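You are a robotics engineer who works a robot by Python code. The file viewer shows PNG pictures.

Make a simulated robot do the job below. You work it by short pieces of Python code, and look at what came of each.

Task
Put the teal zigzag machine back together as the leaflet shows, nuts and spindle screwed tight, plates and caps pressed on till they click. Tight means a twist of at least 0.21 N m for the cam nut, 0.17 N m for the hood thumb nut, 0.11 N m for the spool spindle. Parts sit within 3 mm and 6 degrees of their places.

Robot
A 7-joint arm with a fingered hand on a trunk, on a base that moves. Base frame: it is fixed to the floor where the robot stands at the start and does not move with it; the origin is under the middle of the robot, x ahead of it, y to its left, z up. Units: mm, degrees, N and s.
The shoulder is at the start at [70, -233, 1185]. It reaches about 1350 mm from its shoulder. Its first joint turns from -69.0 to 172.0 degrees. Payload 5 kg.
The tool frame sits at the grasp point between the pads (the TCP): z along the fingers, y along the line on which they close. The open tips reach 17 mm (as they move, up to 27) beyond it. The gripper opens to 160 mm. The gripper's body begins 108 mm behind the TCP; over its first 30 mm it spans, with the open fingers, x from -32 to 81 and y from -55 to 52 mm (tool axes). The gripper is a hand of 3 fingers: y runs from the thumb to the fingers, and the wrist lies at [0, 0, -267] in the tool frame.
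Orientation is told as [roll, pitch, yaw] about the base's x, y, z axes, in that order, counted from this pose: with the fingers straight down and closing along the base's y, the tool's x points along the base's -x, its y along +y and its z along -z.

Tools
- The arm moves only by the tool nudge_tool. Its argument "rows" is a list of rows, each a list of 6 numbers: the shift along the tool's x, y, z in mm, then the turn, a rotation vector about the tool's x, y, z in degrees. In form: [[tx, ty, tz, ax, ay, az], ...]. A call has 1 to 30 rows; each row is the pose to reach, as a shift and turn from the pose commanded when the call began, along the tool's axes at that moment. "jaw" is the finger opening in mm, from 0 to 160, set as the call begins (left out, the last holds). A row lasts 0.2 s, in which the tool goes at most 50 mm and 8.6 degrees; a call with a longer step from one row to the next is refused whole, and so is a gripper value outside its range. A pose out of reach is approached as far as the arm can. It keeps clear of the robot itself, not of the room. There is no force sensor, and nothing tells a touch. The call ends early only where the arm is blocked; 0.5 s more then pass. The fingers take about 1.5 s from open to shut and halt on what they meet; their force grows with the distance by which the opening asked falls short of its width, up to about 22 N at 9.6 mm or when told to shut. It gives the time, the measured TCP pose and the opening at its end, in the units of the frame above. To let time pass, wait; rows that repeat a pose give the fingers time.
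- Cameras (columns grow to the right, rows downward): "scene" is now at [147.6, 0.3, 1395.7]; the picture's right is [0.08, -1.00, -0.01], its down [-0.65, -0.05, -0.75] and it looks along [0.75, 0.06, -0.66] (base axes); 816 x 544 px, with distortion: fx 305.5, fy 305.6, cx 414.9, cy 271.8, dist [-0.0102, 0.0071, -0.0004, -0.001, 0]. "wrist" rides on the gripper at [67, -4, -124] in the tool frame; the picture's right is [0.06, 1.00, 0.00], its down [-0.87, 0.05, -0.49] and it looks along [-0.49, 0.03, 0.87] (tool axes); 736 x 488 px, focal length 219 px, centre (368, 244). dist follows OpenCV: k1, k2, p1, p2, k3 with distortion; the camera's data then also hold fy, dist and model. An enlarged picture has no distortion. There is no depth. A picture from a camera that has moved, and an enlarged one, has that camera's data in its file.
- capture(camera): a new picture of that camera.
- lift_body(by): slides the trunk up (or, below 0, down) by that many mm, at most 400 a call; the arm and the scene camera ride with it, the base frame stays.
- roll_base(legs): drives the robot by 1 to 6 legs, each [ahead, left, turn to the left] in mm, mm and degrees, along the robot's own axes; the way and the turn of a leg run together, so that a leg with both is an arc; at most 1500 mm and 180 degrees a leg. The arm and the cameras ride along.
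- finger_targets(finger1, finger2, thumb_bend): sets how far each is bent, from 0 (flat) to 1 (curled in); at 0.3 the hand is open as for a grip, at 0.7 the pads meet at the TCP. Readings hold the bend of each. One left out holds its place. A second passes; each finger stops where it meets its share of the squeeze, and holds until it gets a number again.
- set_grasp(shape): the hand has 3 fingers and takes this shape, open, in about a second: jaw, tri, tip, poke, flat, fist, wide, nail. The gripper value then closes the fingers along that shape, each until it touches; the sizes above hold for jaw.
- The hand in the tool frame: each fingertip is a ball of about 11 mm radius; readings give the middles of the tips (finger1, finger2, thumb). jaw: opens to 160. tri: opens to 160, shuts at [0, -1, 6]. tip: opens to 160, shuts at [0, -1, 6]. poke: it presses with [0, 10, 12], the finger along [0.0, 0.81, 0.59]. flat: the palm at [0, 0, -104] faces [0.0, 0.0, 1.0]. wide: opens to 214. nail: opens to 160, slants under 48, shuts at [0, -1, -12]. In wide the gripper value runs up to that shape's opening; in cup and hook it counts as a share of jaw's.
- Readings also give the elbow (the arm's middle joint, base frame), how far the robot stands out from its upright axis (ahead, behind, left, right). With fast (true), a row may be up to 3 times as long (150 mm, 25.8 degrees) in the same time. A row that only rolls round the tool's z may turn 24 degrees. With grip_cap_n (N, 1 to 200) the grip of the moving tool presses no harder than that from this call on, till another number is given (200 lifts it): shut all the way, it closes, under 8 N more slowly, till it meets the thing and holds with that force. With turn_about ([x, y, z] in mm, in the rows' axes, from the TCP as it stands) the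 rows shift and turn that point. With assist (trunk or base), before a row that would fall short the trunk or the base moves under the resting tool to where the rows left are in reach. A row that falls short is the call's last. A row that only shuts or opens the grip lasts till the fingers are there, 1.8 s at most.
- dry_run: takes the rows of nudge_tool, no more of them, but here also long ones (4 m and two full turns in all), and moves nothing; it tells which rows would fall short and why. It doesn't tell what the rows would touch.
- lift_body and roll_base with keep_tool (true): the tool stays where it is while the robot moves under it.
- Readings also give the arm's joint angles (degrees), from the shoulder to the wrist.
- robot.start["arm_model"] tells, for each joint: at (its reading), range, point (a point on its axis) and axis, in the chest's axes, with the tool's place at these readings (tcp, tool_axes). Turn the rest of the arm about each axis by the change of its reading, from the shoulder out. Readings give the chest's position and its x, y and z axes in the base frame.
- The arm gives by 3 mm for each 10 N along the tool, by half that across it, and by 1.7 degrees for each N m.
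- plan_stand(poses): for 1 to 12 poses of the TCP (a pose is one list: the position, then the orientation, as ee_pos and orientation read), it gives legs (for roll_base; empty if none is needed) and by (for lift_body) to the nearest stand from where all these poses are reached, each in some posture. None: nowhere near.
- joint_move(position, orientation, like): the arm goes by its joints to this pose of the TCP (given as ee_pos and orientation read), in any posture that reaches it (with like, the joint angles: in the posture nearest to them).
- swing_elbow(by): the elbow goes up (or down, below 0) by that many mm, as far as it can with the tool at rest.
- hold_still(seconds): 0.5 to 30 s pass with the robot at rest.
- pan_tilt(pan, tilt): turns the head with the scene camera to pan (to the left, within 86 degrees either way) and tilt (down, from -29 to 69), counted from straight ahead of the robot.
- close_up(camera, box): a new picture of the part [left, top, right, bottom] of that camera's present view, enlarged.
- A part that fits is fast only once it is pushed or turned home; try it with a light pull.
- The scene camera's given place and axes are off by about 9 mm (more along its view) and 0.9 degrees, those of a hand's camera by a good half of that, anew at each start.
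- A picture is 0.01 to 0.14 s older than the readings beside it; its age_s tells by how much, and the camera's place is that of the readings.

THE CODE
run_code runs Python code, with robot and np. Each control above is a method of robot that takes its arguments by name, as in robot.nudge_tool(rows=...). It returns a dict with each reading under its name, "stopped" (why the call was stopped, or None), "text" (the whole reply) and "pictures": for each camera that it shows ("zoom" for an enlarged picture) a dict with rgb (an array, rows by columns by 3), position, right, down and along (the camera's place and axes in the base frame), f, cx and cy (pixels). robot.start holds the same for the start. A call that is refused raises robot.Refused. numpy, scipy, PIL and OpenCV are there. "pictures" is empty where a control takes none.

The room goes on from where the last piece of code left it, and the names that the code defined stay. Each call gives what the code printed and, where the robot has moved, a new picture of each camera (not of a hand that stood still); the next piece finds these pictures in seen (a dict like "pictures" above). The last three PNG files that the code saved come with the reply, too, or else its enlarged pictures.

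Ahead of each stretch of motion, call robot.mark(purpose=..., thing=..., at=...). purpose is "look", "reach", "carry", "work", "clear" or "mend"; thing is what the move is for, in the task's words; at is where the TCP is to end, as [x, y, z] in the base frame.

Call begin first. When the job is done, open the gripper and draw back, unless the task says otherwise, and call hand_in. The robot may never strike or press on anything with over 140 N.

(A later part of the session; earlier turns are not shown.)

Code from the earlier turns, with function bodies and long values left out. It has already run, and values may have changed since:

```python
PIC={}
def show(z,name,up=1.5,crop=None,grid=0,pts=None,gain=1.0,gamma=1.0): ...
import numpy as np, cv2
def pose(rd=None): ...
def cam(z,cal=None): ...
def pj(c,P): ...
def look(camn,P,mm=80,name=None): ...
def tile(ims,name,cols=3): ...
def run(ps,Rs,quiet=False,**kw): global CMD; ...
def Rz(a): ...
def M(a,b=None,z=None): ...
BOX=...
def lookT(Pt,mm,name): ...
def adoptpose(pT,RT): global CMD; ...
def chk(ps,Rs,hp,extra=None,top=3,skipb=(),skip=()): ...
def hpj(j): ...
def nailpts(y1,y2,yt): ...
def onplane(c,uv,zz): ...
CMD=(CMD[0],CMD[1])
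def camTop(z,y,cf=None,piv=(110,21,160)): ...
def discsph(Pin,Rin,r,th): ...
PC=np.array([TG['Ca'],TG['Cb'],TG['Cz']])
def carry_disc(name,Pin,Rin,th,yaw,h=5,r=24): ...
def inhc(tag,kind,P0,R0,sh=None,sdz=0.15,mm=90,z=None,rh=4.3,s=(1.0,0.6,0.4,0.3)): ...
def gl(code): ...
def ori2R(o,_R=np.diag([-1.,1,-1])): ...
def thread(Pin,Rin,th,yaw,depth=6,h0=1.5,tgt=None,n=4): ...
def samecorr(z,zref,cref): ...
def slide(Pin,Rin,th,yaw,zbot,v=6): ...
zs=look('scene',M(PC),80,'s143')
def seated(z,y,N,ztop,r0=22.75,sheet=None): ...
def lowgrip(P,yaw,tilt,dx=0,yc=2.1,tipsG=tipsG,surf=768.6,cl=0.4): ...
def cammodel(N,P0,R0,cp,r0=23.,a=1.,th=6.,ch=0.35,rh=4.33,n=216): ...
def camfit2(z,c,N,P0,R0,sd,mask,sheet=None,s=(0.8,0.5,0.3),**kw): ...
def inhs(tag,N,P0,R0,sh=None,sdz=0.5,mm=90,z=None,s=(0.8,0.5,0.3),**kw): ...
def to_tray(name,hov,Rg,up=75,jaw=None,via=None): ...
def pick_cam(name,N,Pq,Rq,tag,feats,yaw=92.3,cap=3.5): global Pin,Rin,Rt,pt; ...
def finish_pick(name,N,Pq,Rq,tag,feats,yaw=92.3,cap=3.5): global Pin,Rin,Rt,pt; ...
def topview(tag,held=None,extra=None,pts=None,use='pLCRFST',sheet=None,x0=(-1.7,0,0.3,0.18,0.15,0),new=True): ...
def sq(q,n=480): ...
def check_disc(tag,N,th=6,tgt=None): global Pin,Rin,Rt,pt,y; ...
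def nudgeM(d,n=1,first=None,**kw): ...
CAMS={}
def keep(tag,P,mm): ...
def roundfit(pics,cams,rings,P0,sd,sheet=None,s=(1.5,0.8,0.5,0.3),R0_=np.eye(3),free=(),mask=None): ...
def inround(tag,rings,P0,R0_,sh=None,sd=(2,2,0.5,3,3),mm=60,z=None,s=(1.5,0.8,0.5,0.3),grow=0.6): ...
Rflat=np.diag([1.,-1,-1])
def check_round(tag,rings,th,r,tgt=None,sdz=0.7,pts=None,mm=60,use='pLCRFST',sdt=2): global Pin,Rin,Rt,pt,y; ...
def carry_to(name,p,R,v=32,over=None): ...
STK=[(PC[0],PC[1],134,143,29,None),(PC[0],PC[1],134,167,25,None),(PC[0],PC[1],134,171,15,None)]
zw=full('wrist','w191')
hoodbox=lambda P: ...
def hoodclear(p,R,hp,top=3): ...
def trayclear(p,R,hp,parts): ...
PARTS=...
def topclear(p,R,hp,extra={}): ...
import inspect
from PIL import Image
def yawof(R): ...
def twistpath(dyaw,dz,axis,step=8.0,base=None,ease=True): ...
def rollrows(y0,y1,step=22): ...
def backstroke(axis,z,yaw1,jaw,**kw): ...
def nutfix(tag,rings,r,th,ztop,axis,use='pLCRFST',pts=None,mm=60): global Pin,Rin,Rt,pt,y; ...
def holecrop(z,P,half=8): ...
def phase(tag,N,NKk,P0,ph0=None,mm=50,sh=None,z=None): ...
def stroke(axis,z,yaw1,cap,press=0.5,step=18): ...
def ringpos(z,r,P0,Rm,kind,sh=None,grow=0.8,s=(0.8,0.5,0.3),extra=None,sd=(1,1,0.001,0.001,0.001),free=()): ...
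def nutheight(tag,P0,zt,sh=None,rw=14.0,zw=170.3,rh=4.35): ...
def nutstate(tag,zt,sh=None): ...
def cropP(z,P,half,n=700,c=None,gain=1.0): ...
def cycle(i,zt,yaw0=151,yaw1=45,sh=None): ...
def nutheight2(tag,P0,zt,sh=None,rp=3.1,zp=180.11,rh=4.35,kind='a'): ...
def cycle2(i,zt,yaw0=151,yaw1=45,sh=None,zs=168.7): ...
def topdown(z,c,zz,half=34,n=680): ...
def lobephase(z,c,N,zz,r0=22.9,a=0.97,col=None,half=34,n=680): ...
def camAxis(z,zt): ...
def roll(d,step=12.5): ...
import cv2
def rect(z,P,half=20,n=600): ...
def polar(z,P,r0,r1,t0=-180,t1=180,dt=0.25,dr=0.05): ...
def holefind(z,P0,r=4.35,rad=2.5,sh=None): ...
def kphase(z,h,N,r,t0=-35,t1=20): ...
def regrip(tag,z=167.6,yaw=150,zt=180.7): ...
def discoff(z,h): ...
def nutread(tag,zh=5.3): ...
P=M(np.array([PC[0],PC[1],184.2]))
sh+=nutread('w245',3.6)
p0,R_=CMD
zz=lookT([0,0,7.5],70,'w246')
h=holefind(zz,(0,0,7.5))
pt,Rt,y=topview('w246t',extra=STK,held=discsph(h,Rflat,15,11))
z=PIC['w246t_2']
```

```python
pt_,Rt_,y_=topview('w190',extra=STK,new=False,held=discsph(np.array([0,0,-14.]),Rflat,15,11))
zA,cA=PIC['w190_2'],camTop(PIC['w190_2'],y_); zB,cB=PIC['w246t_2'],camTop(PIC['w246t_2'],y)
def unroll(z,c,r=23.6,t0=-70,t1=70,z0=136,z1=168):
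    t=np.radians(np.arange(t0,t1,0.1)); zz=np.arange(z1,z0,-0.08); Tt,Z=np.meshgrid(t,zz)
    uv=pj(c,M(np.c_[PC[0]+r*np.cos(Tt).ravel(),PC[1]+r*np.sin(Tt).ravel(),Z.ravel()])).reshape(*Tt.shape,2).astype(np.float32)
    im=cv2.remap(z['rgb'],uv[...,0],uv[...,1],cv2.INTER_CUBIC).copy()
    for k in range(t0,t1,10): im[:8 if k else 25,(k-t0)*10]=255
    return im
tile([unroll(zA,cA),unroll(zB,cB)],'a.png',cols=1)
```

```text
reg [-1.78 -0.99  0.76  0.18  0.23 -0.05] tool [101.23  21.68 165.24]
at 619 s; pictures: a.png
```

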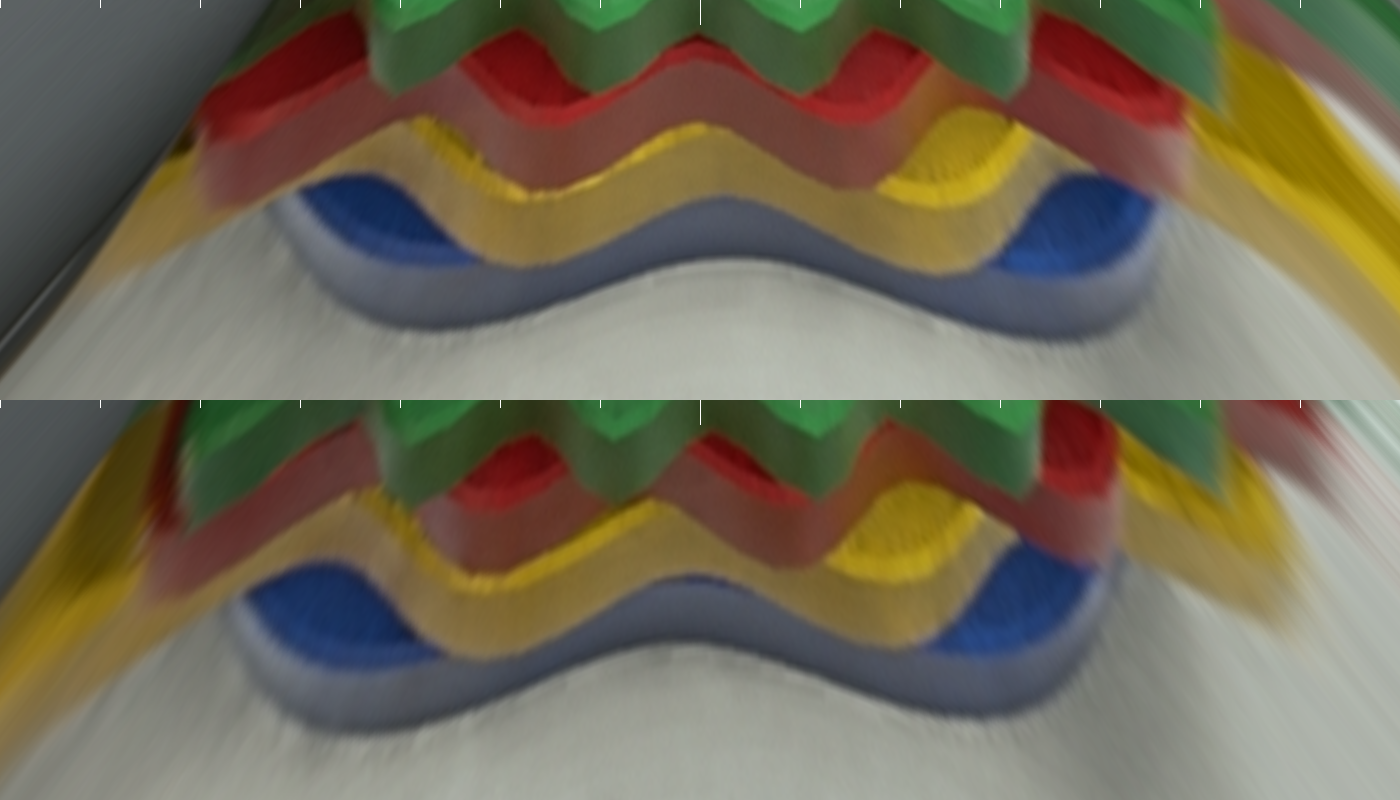

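```python
ims=[]
for t,zh in (('w236',5.7),('w237',5.3),('w239',5.8),('w241',10),('w242',4.6),('w243',5.2),('w244',7),('w245',10),('w246',7.2)):
    z=PIC[t]; P0=(2.2,0.5,zh) if t in('w244','w245','w241') else (0,0.5,zh)
    h=holefind(z,P0,rad=3.5); c=dict(cam(z)); p_,R_=pose(z['rd']); c['position']=np.array(c['position'])+M(np.array([PC[0],PC[1],180.68]))-(p_+R_@h)
    a=topdown(z,c,180.68,18,440); b=topdown(z,c,166.4,27,440)
    for im in (a,b):
        for k in range(0,360,15 if im is a else 20):
            r0,r1=(188,212) if im is a else (196,215)
            cv2.line(im,(int(220+r0*np.cos(np.radians(k))),int(220-r0*np.sin(np.radians(k)))),(int(220+r1*np.cos(np.radians(k))),int(220-r1*np.sin(np.radians(k)))),(255,0,255),1)
    cv2.putText(a,t,(5,20),0,0.7,(255,255,255),2); ims.append((a,b)); print(t,h,yawof(R_),(yawof(R_)-90-kphase(z,h,24,15.0)[0])%15)
tile([i[0] for i in ims[:4]]+[i[1] for i in ims[:4]],'a.png',cols=4)
tile([i[0] for i in ims[4:8]]+[i[1] for i in ims[4:8]],'d.png',cols=4)
```

```text
w236 [0.73 0.73 5.7 ] 150.0 0.5
w237 [-0.17  0.1   5.3 ] 149.79999999999995 1.4999999999999574
w239 [-0.74  0.08  5.8 ] 130.5 10.200000000000003
w241 [-0.56 -1.32 10.  ] 110.39999999999998 5.5999999999999766
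w242 [ 0.29 -0.88  4.6 ] 110.0 6.5
w243 [-1.42 -0.6   5.2 ] 110.09999999999997 13.899999999999967
w244 [0.39 2.06 7.  ] 100.0 1.5999999999999996
w245 [ 0.83 -0.15 10.  ] 90.19999999999999 13.49999999999999
w246 [-0.82  1.93  7.2 ] 90.0 13.7
at 619 s; pictures: a.png, d.png
```

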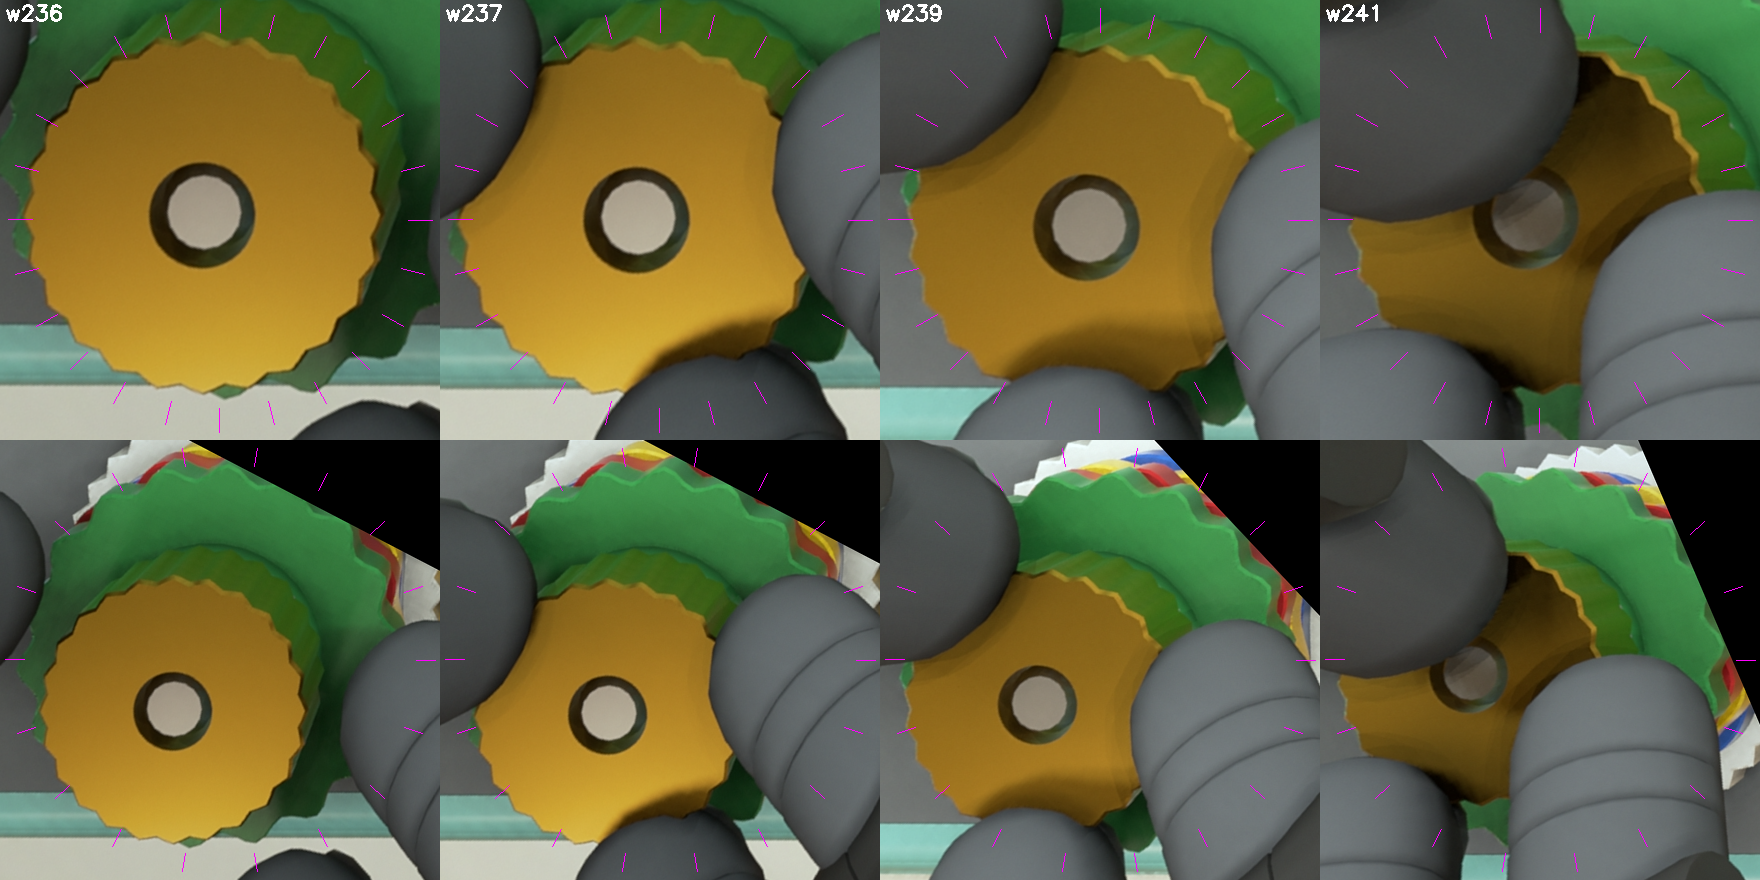

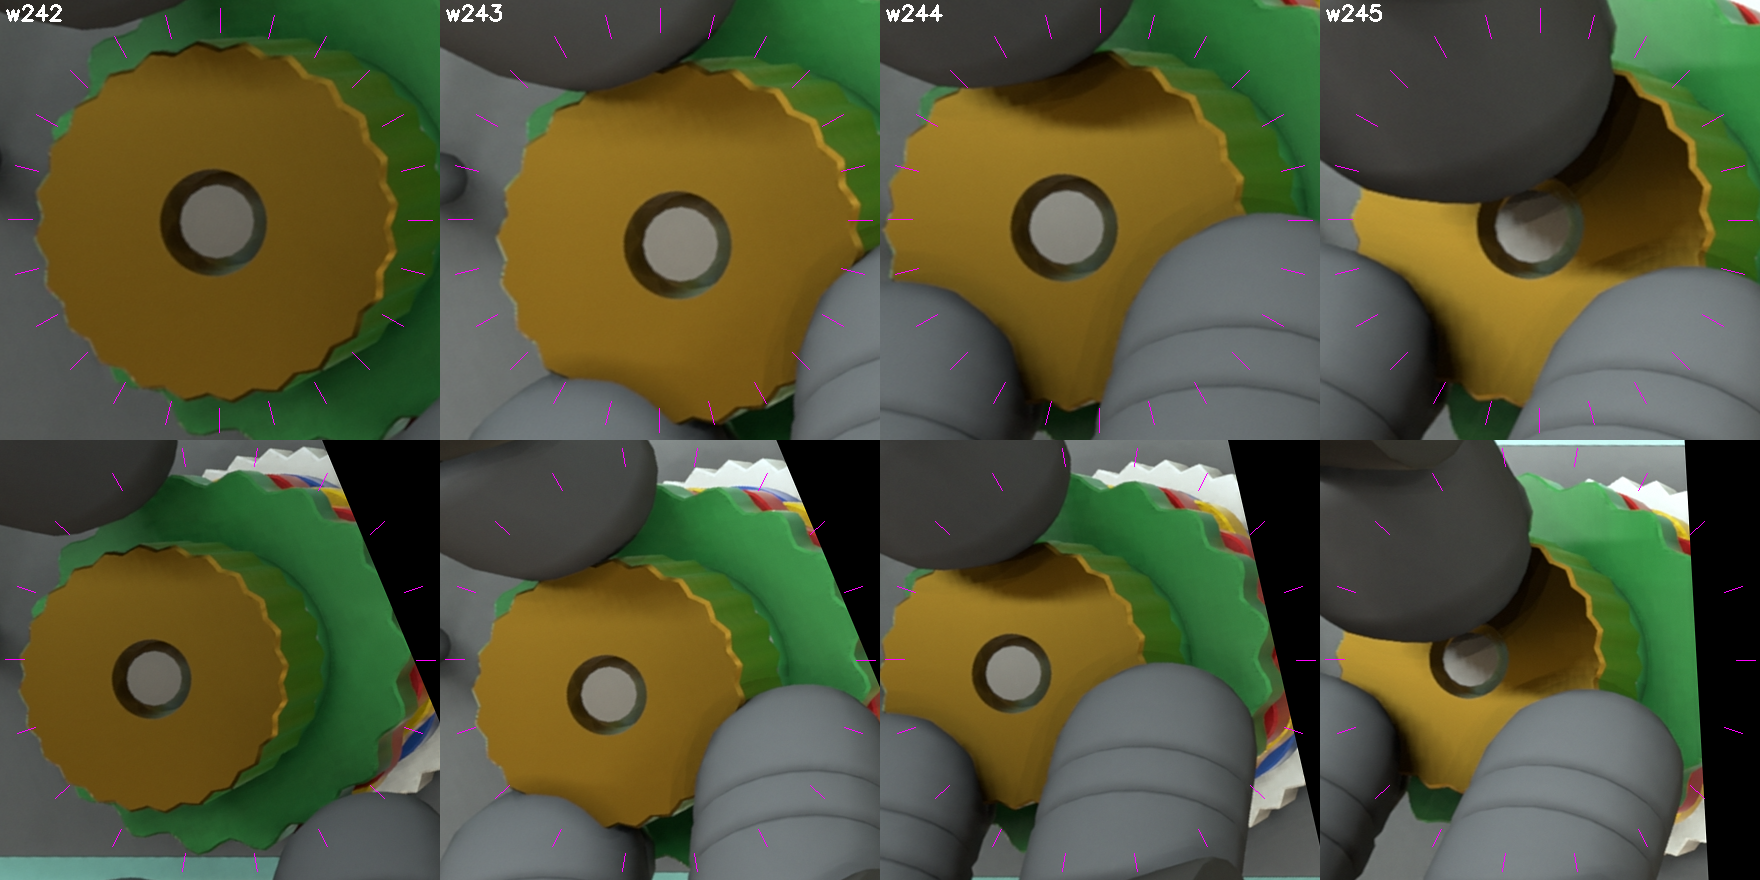

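```python
adoptpose(pt+0.1*(CMD[0]-pt),CMD[1]); R_=CMD[1]; P=M(np.array([PC[0],PC[1],185.8]))
run([P],[R_],jaw=32)
def absphase(tag,zh=5.2):
    z=lookT([0,0,zh],70,tag); h=holefind(z,(0,0,zh),rad=3); p_,R_=pose(z['rd'])
    print(tag,'hole',h,'height',round(180.11+discoff(z,h)[0],2),'abs phase',round((yawof(R_)-90-kphase(z,h,24,15.0)[0])%15,1))
    return [rect(z,h,26)],h
sh,h=absphase('w247'); tile(sh,'a.png',cols=1)
pt,Rt,y=topview('w247t',extra=STK,held=discsph(h,Rflat,15,11))
```

```text
t 619.5 stop None T [  74.06  483.37 1007.6 ] ori [-0.3, -0.2, 121.6] w 32.7 tips [[14.6, 26.9, 5.9], [-14.8, 26.4, 5.8], [-0.2, -28.7, 4.9]] q [117.2, 24.9, -114.9, 116.2, -67.8, 15.9, 9.1] elb [ 479.08  429.68 1511.1 ]
  err [-0.08 -0.26  0.44] [ 0.3  0.2 -0. ]
w247 hole [ 0.07 -0.89  5.2 ] height 180.55 abs phase 13.7
reg [-2.98  0.85 -0.06  0.27  0.24 -0.02] tool [101.95  20.19 186.41]
at 620 s; pictures: scene, wrist, a.png
```

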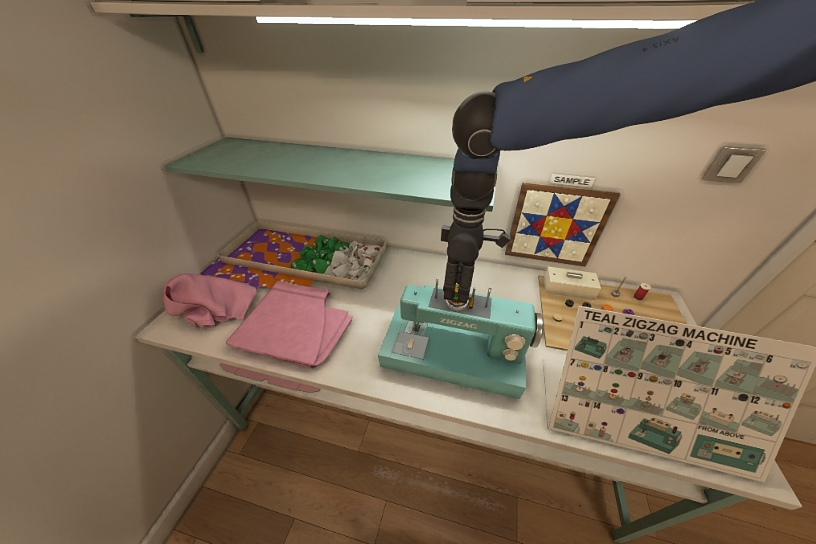

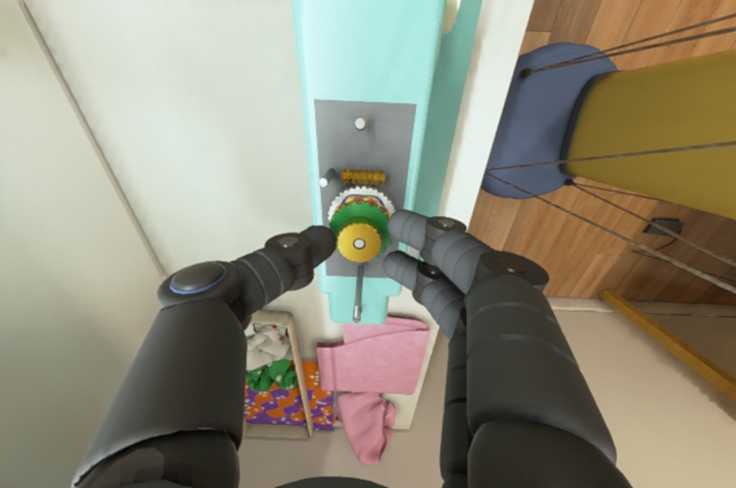

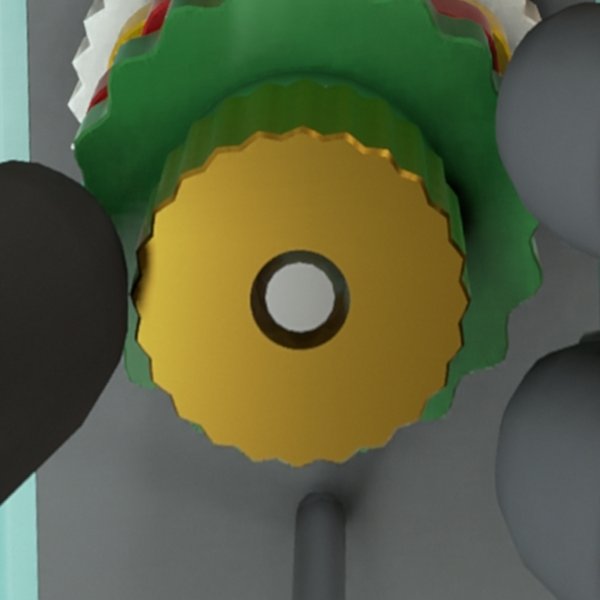

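```python
P,R_=CMD
run([P],[R_],jaw=0,grip_cap_n=7); sh=absphase('w248',5.7)[0]
run([P,P],[R_,R_],jaw=0,grip_cap_n=200); sh+=absphase('w249',5.7)[0]
roll(10); sh+=absphase('w250',5.7)[0]; tile(sh,'a.png',cols=3)
```

```text
t 621.0 stop None T [  74.13  483.67 1007.5 ] ori [-0.3, -0.2, 121.7] w 19.4 tips [[16.1, 17.2, 6.0], [-15.0, 16.7, 6.5], [-0.1, -24.6, 4.5]] q [117.2, 24.9, -114.9, 116.1, -67.8, 15.9, 9.0] elb [ 479.08  429.68 1511.1 ]
  err [-0.01  0.05  0.34] [0.3 0.2 0.1]
w248 hole [-0.3  -0.62  5.7 ] height 180.54 abs phase 13.9
t 621.8 stop None T [  74.04  483.73 1007.3 ] ori [-0.3, -0.2, 121.8] w 18.6 tips [[14.5, 16.1, 6.4], [-15.7, 15.7, 6.1], [0.0, -23.2, 4.9]] q [117.2, 24.9, -114.9, 116.2, -67.8, 15.8, 8.9] elb [ 479.08  429.68 1511.1 ]
  err [-0.09  0.1   0.14] [0.3 0.2 0.2]
w249 hole [-0.41 -0.54  5.7 ] height 180.54 abs phase 14.1
t 622.5 stop None T [  74.95  483.29 1008.3 ] ori [-0.3, -0.2, 111.9] w 18.7 tips [[15.0, 14.3, 6.4], [-15.3, 16.4, 6.1], [0.0, -23.2, 4.9]] q [116.4, 25.2, -113.9, 116.1, -68.8, 15.5, 18.4] elb [ 481.15  430.75 1508.  ]
  err [ 0.81 -0.34  1.14] [0.33 0.15 0.3 ]
w250 hole [-1.18 -0.28  5.7 ] height 180.52 abs phase 12.6
at 622 s; pictures: scene, wrist, a.png
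```

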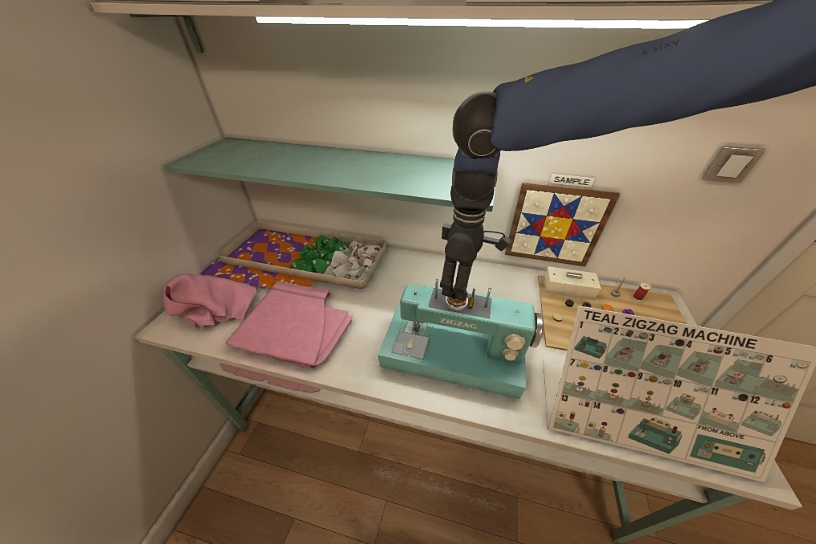

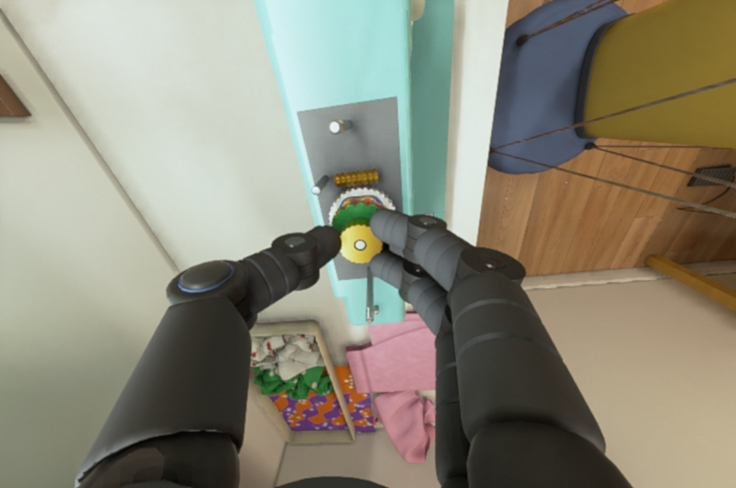

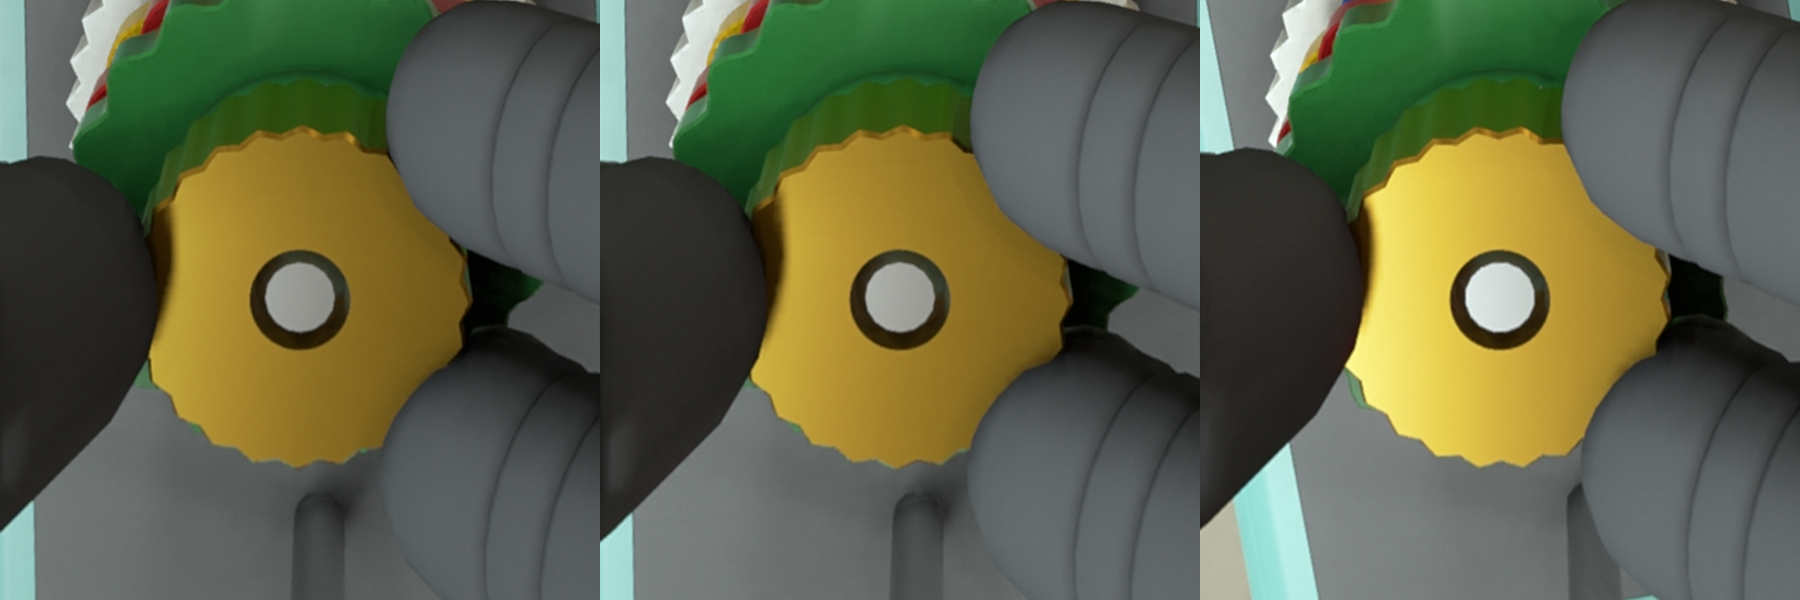

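```python
roll(14,7); sh=absphase('w251',6.2)[0]; tile(sh,'a.png',cols=1)
```

```text
t 623.3 stop None T [  74.94  482.7  1008.2 ] ori [-0.3, -0.3, 97.9] w 18.4 tips [[14.6, 13.9, 5.3], [-15.3, 16.4, 6.1], [0.1, -22.8, 5.0]] q [115.8, 25.3, -113.1, 116.1, -69.6, 15.2, 32.5] elb [ 479.77  435.95 1501.3 ]
  err [ 0.81 -0.92  1.04] [0.4  0.15 0.3 ]
w251 hole [-1.94 -0.55  6.2 ] height 180.53 abs phase 13.4
at 623 s; pictures: scene, wrist, a.png
```

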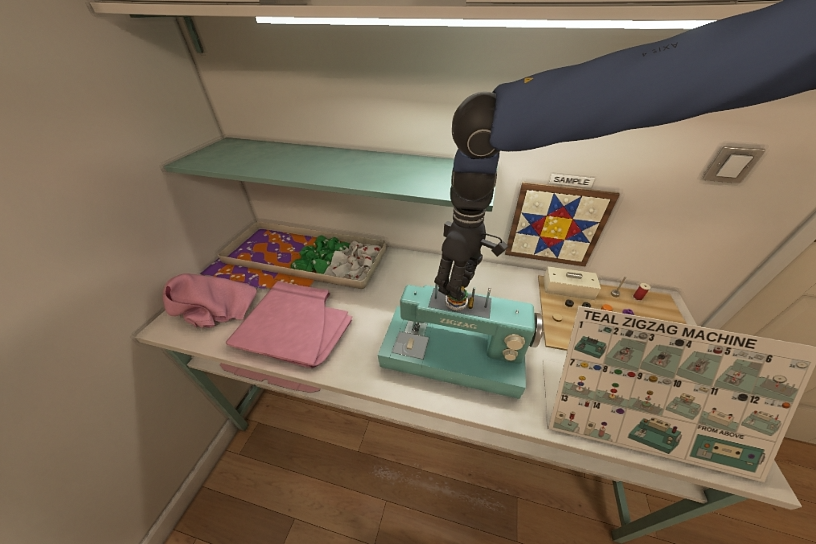

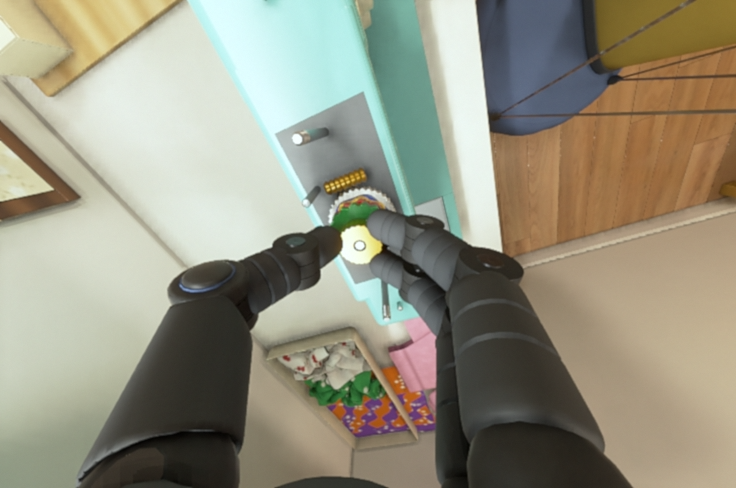

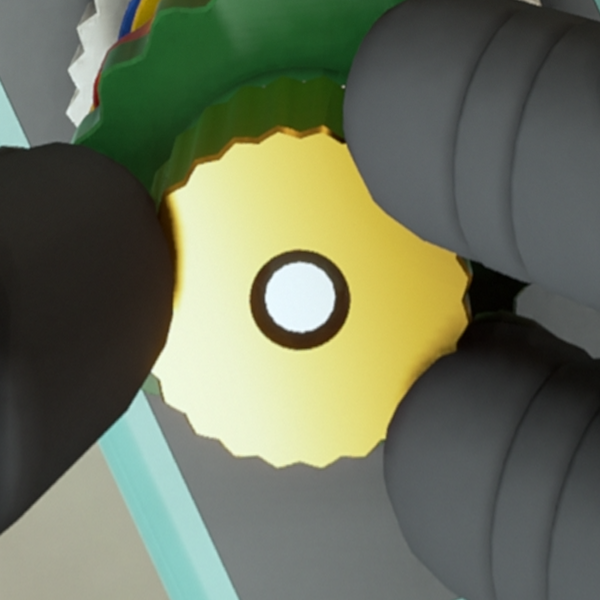

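```python
roll(6); sh+=absphase('w252',6.2)[0]; tile(sh,'a.png',cols=2)
```

```text
t 623.9 stop None T [  75.27  482.85 1008.5 ] ori [-0.4, 0.0, 91.9] w 17.7 tips [[14.6, 13.1, 5.4], [-15.3, 16.4, 6.1], [0.3, -23.3, 4.1]] q [115.4, 25.4, -112.6, 116.0, -70.4, 15.1, 38.3] elb [ 481.1  434.3 1499.7]
  err [ 1.13 -0.77  1.34] [ 0.35 -0.2   0.3 ]
w252 hole [-2.01 -0.12  6.2 ] height 180.53 abs phase 13.0
at 624 s; pictures: scene, wrist, a.png
```

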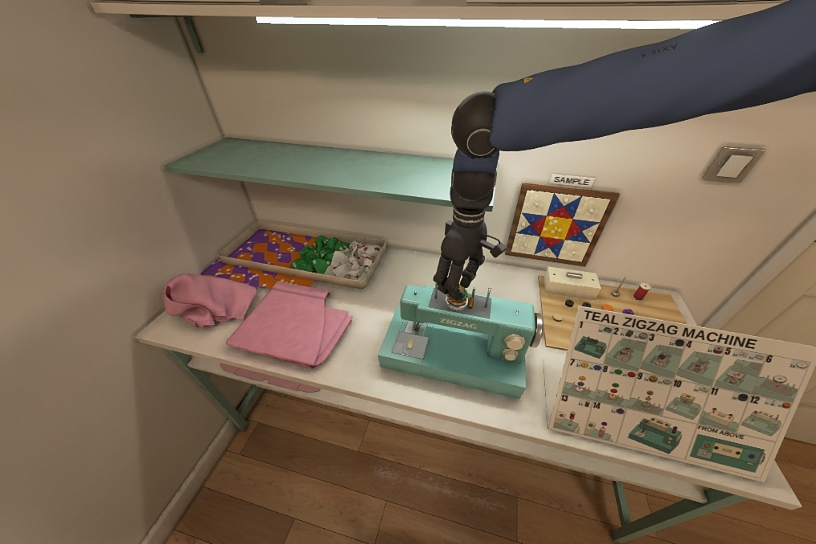

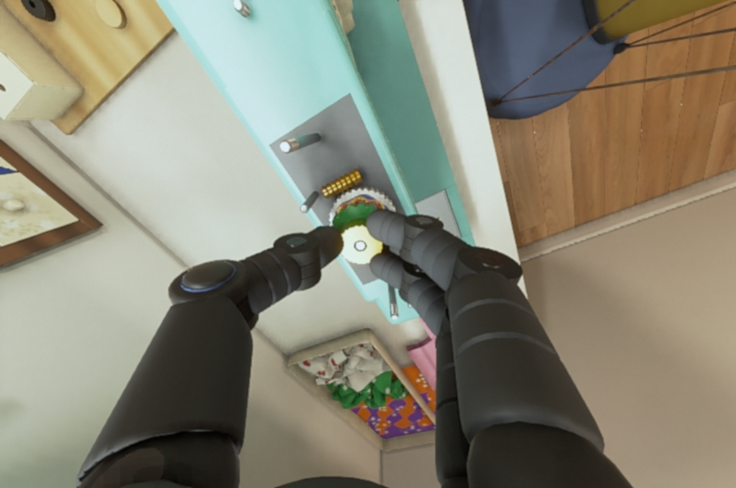

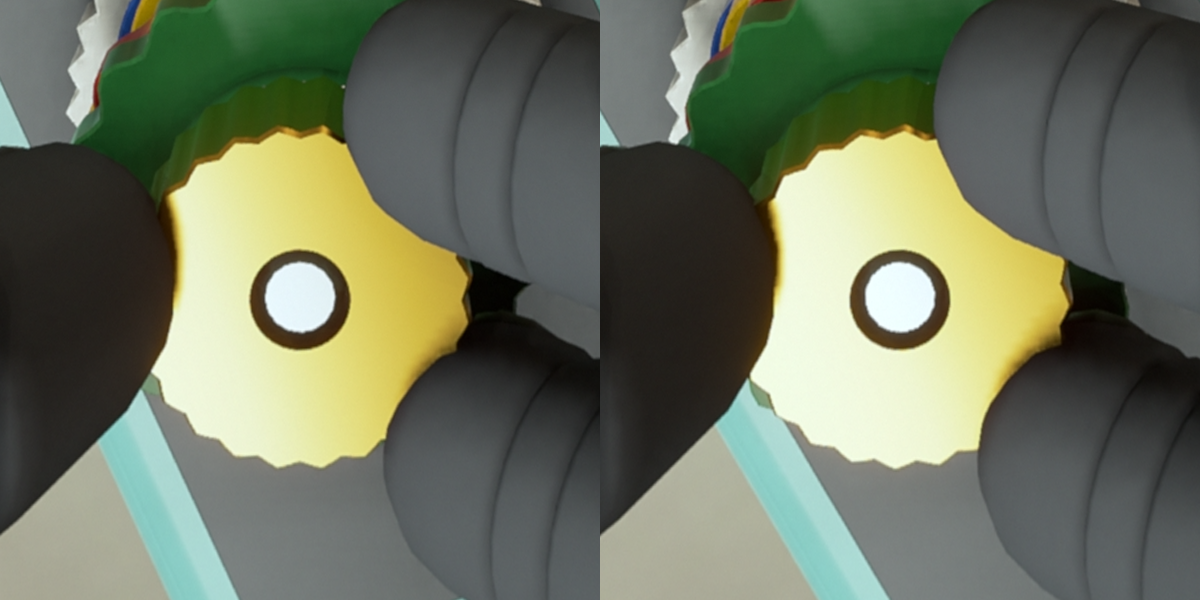

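```python
print([k for k in PIC if 'hood' in k or k.endswith('hd')][-14:], list(CAMS))
print(PARTS)
z=PIC['w191hd']; tile([z['rgb']],'a.png',cols=1)
z=look('scene',np.array([423,824,815.]),200,'s253'); tile([np.clip(z['rgb']*1.2,0,255).astype(np.uint8)],'d.png',cols=1)
z=robot.close_up(camera='scene',box=[690,425,790,490])['pictures']['zoom']; tile([np.clip(z['rgb']*1.3,0,255).astype(np.uint8)],'e.png',cols=1)
```

```text
['w156_hoodL', 'w157a_hoodL', 'w157b_hoodL', 'w164_hoodR', 'w165_hoodR', 'w166a_hoodR', 'w166b_hoodR', 'w180_hoodR', 'w181_hoodR', 'w191_hoodL', 'w191hd', 'w192_hoodL', 'w193_hoodL', 'w195_hoodL'] ['w164_sp', 'w164_sp2', 'w164_pu', 'w164_or', 'w179w', 'w180w', 'w181w', 'w191n', 'w191h', 'w191hd', 'w192n']
{'hood': ('box', array([423.1, 824.1]), 2.3, array([77. , 37.7]), 822), 'nut1': ('cyl', 418.4, 747, 12, 779), 'rred': ('cyl', 377.3, 675.4, 13.5, 775)}
at 624 s; pictures: a.png, d.png, e.png
```

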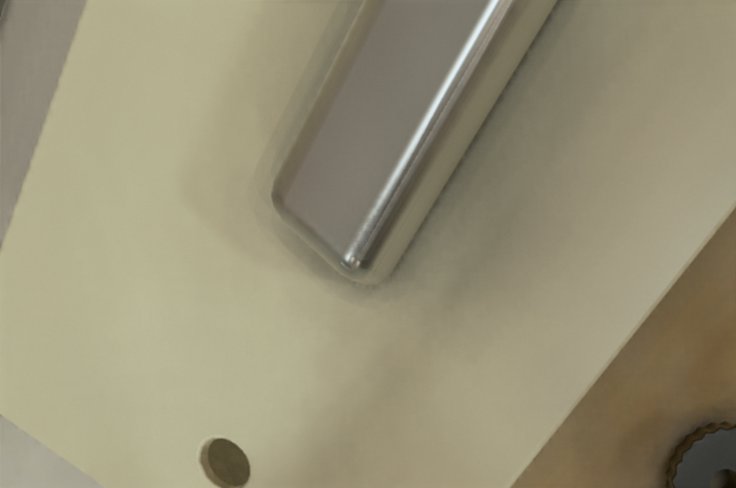

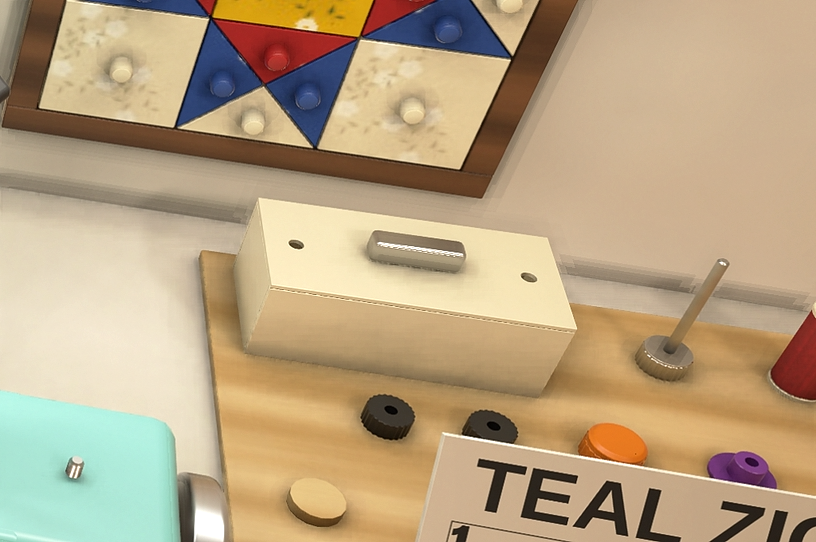

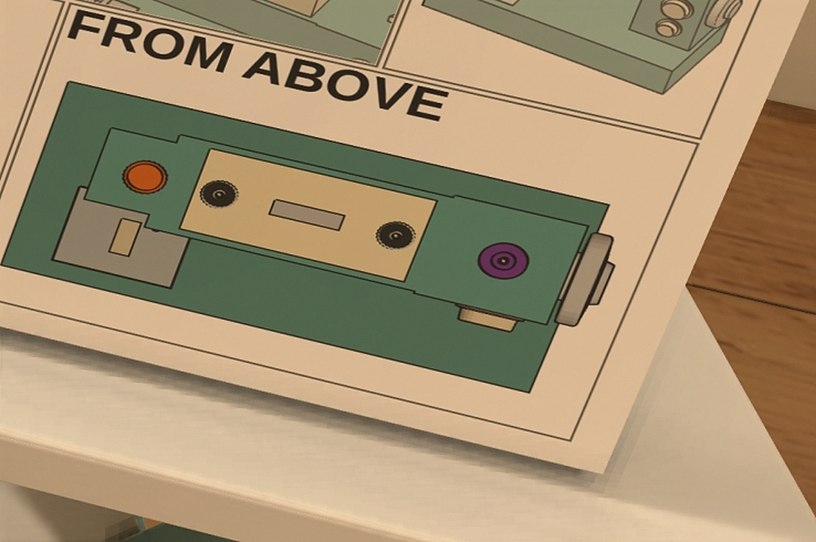

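```python
print({k:(np.round(v,0).tolist() if not isinstance(v,dict) else v) for k,v in BOX.items()} if isinstance(BOX,dict) else BOX)
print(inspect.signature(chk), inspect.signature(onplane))
zs=robot.close_up(camera='scene',box=[490,165,640,275])['pictures']['zoom']; zs=dict(zs); PIC['s254']=zs
zw=robot.close_up(camera='wrist',box=[0,150,180,270])['pictures']['zoom']; zw=dict(zw); PIC['w254']=zw
show(zs,'a.png',up=1.3,grid=50); show(zw,'d.png',up=1.3,grid=50)
```

```text
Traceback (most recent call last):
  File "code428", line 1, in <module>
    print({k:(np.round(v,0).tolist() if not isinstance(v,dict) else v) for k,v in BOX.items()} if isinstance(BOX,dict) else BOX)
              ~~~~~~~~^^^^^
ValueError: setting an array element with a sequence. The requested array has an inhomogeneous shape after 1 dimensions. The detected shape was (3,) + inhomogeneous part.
at 624 s; pictures: none, as the robot has not moved
```

```python
print(str(BOX)[:2500])
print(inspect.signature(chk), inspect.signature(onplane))
zs=look('scene',np.array([430,910,930.]),260,'s254')
zw=look('wrist',np.array([400,910,930.]),300,'w254')
show(zs,'a.png',up=1.3,grid=50); show(zw,'d.png',up=1.3,grid=50)
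```

```text
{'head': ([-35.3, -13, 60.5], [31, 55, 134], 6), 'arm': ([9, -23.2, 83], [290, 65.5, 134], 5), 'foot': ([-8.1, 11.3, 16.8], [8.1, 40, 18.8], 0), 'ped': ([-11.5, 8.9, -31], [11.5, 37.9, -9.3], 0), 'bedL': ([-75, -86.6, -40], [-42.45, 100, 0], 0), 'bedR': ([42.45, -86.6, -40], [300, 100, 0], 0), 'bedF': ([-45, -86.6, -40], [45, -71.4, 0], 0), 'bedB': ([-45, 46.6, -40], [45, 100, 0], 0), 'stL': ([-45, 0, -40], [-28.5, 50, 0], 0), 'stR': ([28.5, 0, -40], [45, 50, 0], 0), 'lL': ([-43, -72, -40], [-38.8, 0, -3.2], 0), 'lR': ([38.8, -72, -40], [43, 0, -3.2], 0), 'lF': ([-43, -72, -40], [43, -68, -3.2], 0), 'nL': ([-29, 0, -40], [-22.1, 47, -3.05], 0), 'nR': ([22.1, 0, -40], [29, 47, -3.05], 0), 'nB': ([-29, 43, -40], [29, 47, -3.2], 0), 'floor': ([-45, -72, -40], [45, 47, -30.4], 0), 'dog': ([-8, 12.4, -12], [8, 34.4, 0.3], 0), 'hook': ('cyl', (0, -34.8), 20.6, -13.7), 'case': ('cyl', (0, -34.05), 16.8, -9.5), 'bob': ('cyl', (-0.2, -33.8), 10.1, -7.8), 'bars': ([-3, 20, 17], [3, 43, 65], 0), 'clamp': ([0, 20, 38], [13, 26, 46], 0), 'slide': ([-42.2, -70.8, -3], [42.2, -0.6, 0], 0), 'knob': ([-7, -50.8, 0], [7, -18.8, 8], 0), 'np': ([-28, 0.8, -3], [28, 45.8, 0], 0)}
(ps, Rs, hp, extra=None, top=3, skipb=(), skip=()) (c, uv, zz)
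at 624 s; pictures: a.png, d.png
```

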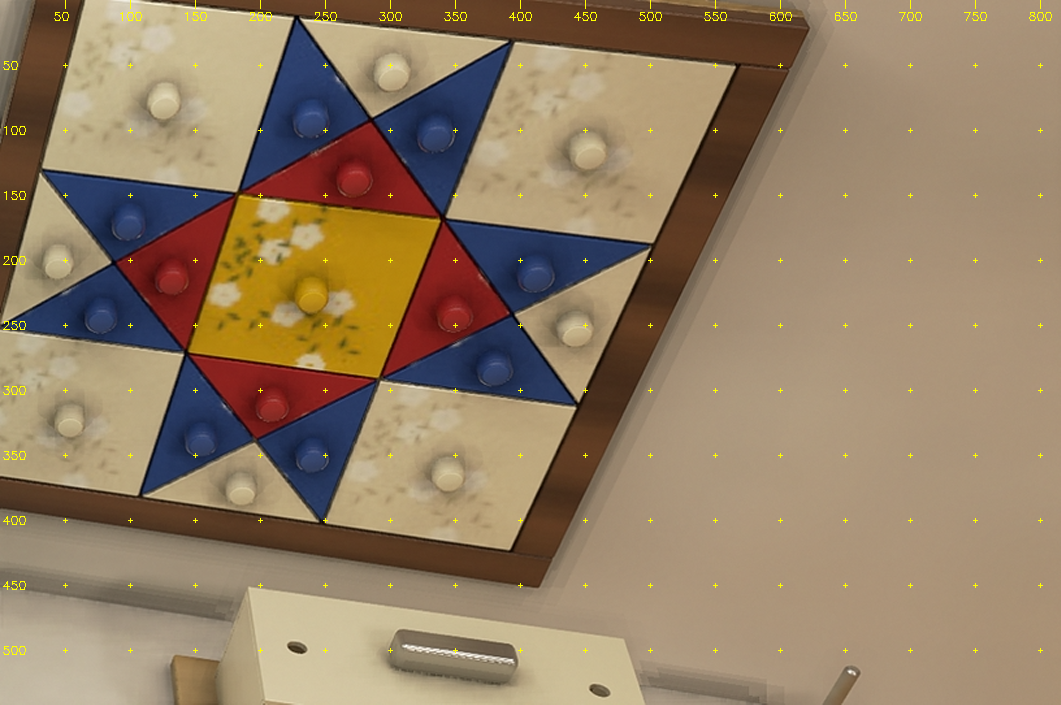

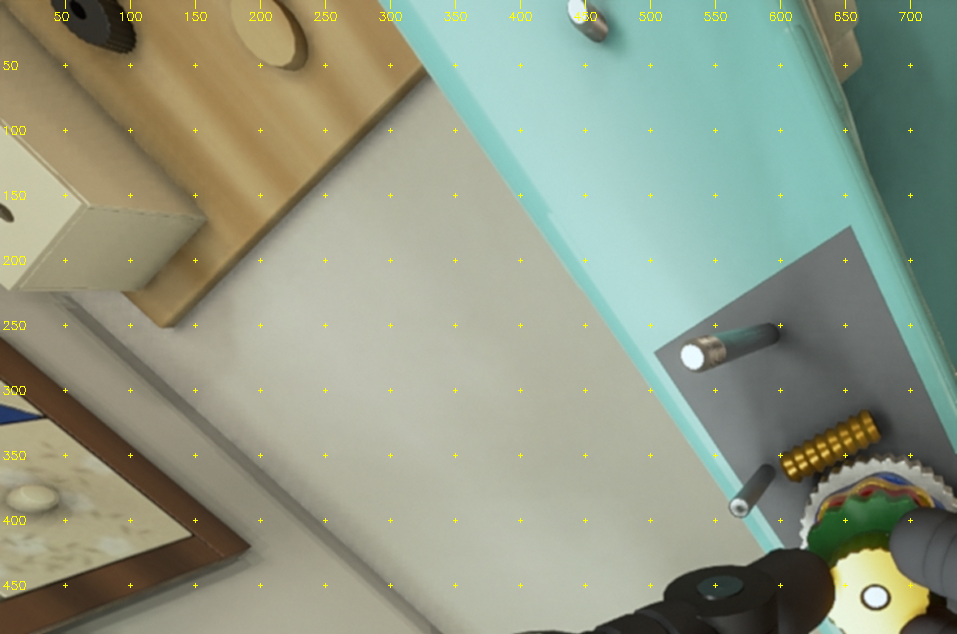

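```python
def ray(c,uv):
    d=np.array(c['along'])+(uv[0]-c['cx'])/c['f']*np.array(c['right'])+(uv[1]-c['cy'])/c['f']*np.array(c['down']); return np.array(c['position']),d/np.linalg.norm(d)
def tri2(rs):
    A=sum(np.eye(3)-np.outer(d,d) for p,d in rs); b=sum((np.eye(3)-np.outer(d,d))@p for p,d in rs); X=np.linalg.solve(A,b)
    return X,[round(np.linalg.norm(np.cross(X-p,d)),1) for p,d in rs]
cs,cw=cam(zs),cam(zw); print(cs.keys())
print('star tip',tri2([ray(cs,(108,381)),ray(cw,(36,321))]))
print('knob',tri2([ray(cs,(53,324)),ray(cw,(35,383))]))
p,d=ray(cs,(414,451)); X,_=tri2([ray(cs,(108,381)),ray(cw,(36,321))]); print('lower right corner',p+d*(X[1]-p[1])/d[1])
p,d=ray(cs,(621,21)); print('upper right corner',p+d*(X[1]-p[1])/d[1])
p,d=ray(cs,(344,364)); print('lower right knob',p+d*(X[1]-12-p[1])/d[1])
for j in (75,90,95):
    P=np.asarray(hpj(j)[0]); lab=np.asarray(hpj(j)[1])
    print(j,[(l,round((P[lab==l][:,1]-P[lab==l][:,3]).min()),round(P[lab==l][:,2].min()),round(P[lab==l][:,2].max())) for l in ('thtip','thd','thm','thp','palm','wrist')])
Image.new('RGB',(8,8)).save('a.png')
```

```text
dict_keys(['position', 'right', 'down', 'along', 'f', 'cx', 'cy', 'age_s', 'rgb', 'cam', 'rd'])
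star tip (array([298.56, 913.88, 822.76]), [np.float64(0.0), np.float64(0.0)])
knob (array([259.8 , 922.21, 851.66]), [np.float64(0.2), np.float64(0.2)])
lower right corner [476.47 913.88 807.08]
upper right corner [ 475.52  913.88 1084.  ]
lower right knob [416.39 901.88 868.57]
75 [('thtip', -62, 4, 4), ('thd', -67, -19, 0), ('thm', -76, -60, -19), ('thp', -76, -115, -60), ('palm', -56, -155, -125), ('wrist', -42, -270, -185)]
90 [('thtip', -69, 4, 4), ('thd', -72, -20, 0), ('thm', -77, -60, -20), ('thp', -77, -115, -60), ('palm', -56, -155, -125), ('wrist', -42, -270, -185)]
95 [('thtip', -72, 4, 4), ('thd', -74, -20, 0), ('thm', -77, -60, -20), ('thp', -77, -115, -60), ('palm', -56, -155, -125), ('wrist', -42, -270, -185)]
at 624 s; pictures: a.png
```

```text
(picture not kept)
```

```python
for nm,hp in (('tip40',hpj(40)),('tip15',hpj(15)),('nail',nailpts(26,26,27))):
    P=np.asarray(hp[0]); lab=np.asarray(hp[1])
    print(nm,[(l,round((P[lab==l][:,1]-P[lab==l][:,3]).min()),round(P[lab==l][:,2].min()),round(P[lab==l][:,2].max())) for l in ('thtip','thd','thm','thp')])
HC=np.array([423.15,824.1,821.95]); HY=2.26
def boxlines(C,yaw,L,W,z0,z1,n=12):
    R=Rz(yaw); E=[]
    cs_=[(-L/2,-W/2),(L/2,-W/2),(L/2,W/2),(-L/2,W/2)]
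    for i in range(4):
        a,b=cs_[i],cs_[(i+1)%4]
        for zz in (z0,z1): E.append(np.linspace([*a,zz],[*b,zz],n))
        E.append(np.linspace([*a,z0],[*a,z1],5))
    return C+np.vstack(E)@R.T
def overlay(z,c,P,up=1.5,col=(255,0,255),gain=1.0):
    im=cv2.resize(np.clip(z['rgb']*gain,0,255).astype(np.uint8),None,fx=up,fy=up,interpolation=cv2.INTER_CUBIC)
    for u,v in pj(c,P): cv2.circle(im,(int(round((u+.5)*up-.5)),int(round((v+.5)*up-.5))),1,col,-1)
    return im
z=PIC['s253']; c=dict(cam(z))
# shift the scene camera so that the two holes match
hl,hr=np.array([362.2,821.7,821.8]),np.array([484.1,826.5,822.1])
e=np.array([[296,244.5],[529,277.5]])-pj(c,np.array([hl,hr])); print(e); c['cx']+=e[:,0].mean(); c['cy']+=e[:,1].mean(); cS=c
P=np.vstack([boxlines(HC,HY,50,15,0,14),boxlines(HC,HY,154,75.4,-53.3,0)])
A=overlay(z,c,P,3)[550:1250,650:1800]; B=overlay(PIC['w191hd'],CAMS['w191hd'],P,1.5)
tile([A],'a.png',cols=1); tile([B],'d.png',cols=1)
```

```text
tip40 [('thtip', -44, 4, 4), ('thd', -55, -18, 0), ('thm', -75, -58, -18), ('thp', -75, -115, -58)]
tip15 [('thtip', -32, 4, 4), ('thd', -46, -16, 0), ('thm', -71, -56, -16), ('thp', -71, -115, -56)]
nail [('thtip', -39, -14, -14), ('thd', -64, -22, -16), ('thm', -76, -60, -22), ('thp', -76, -115, -60)]
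[[-0.61 -0.42]
 [-0.46 -0.44]]
at 624 s; pictures: a.png, d.png
```

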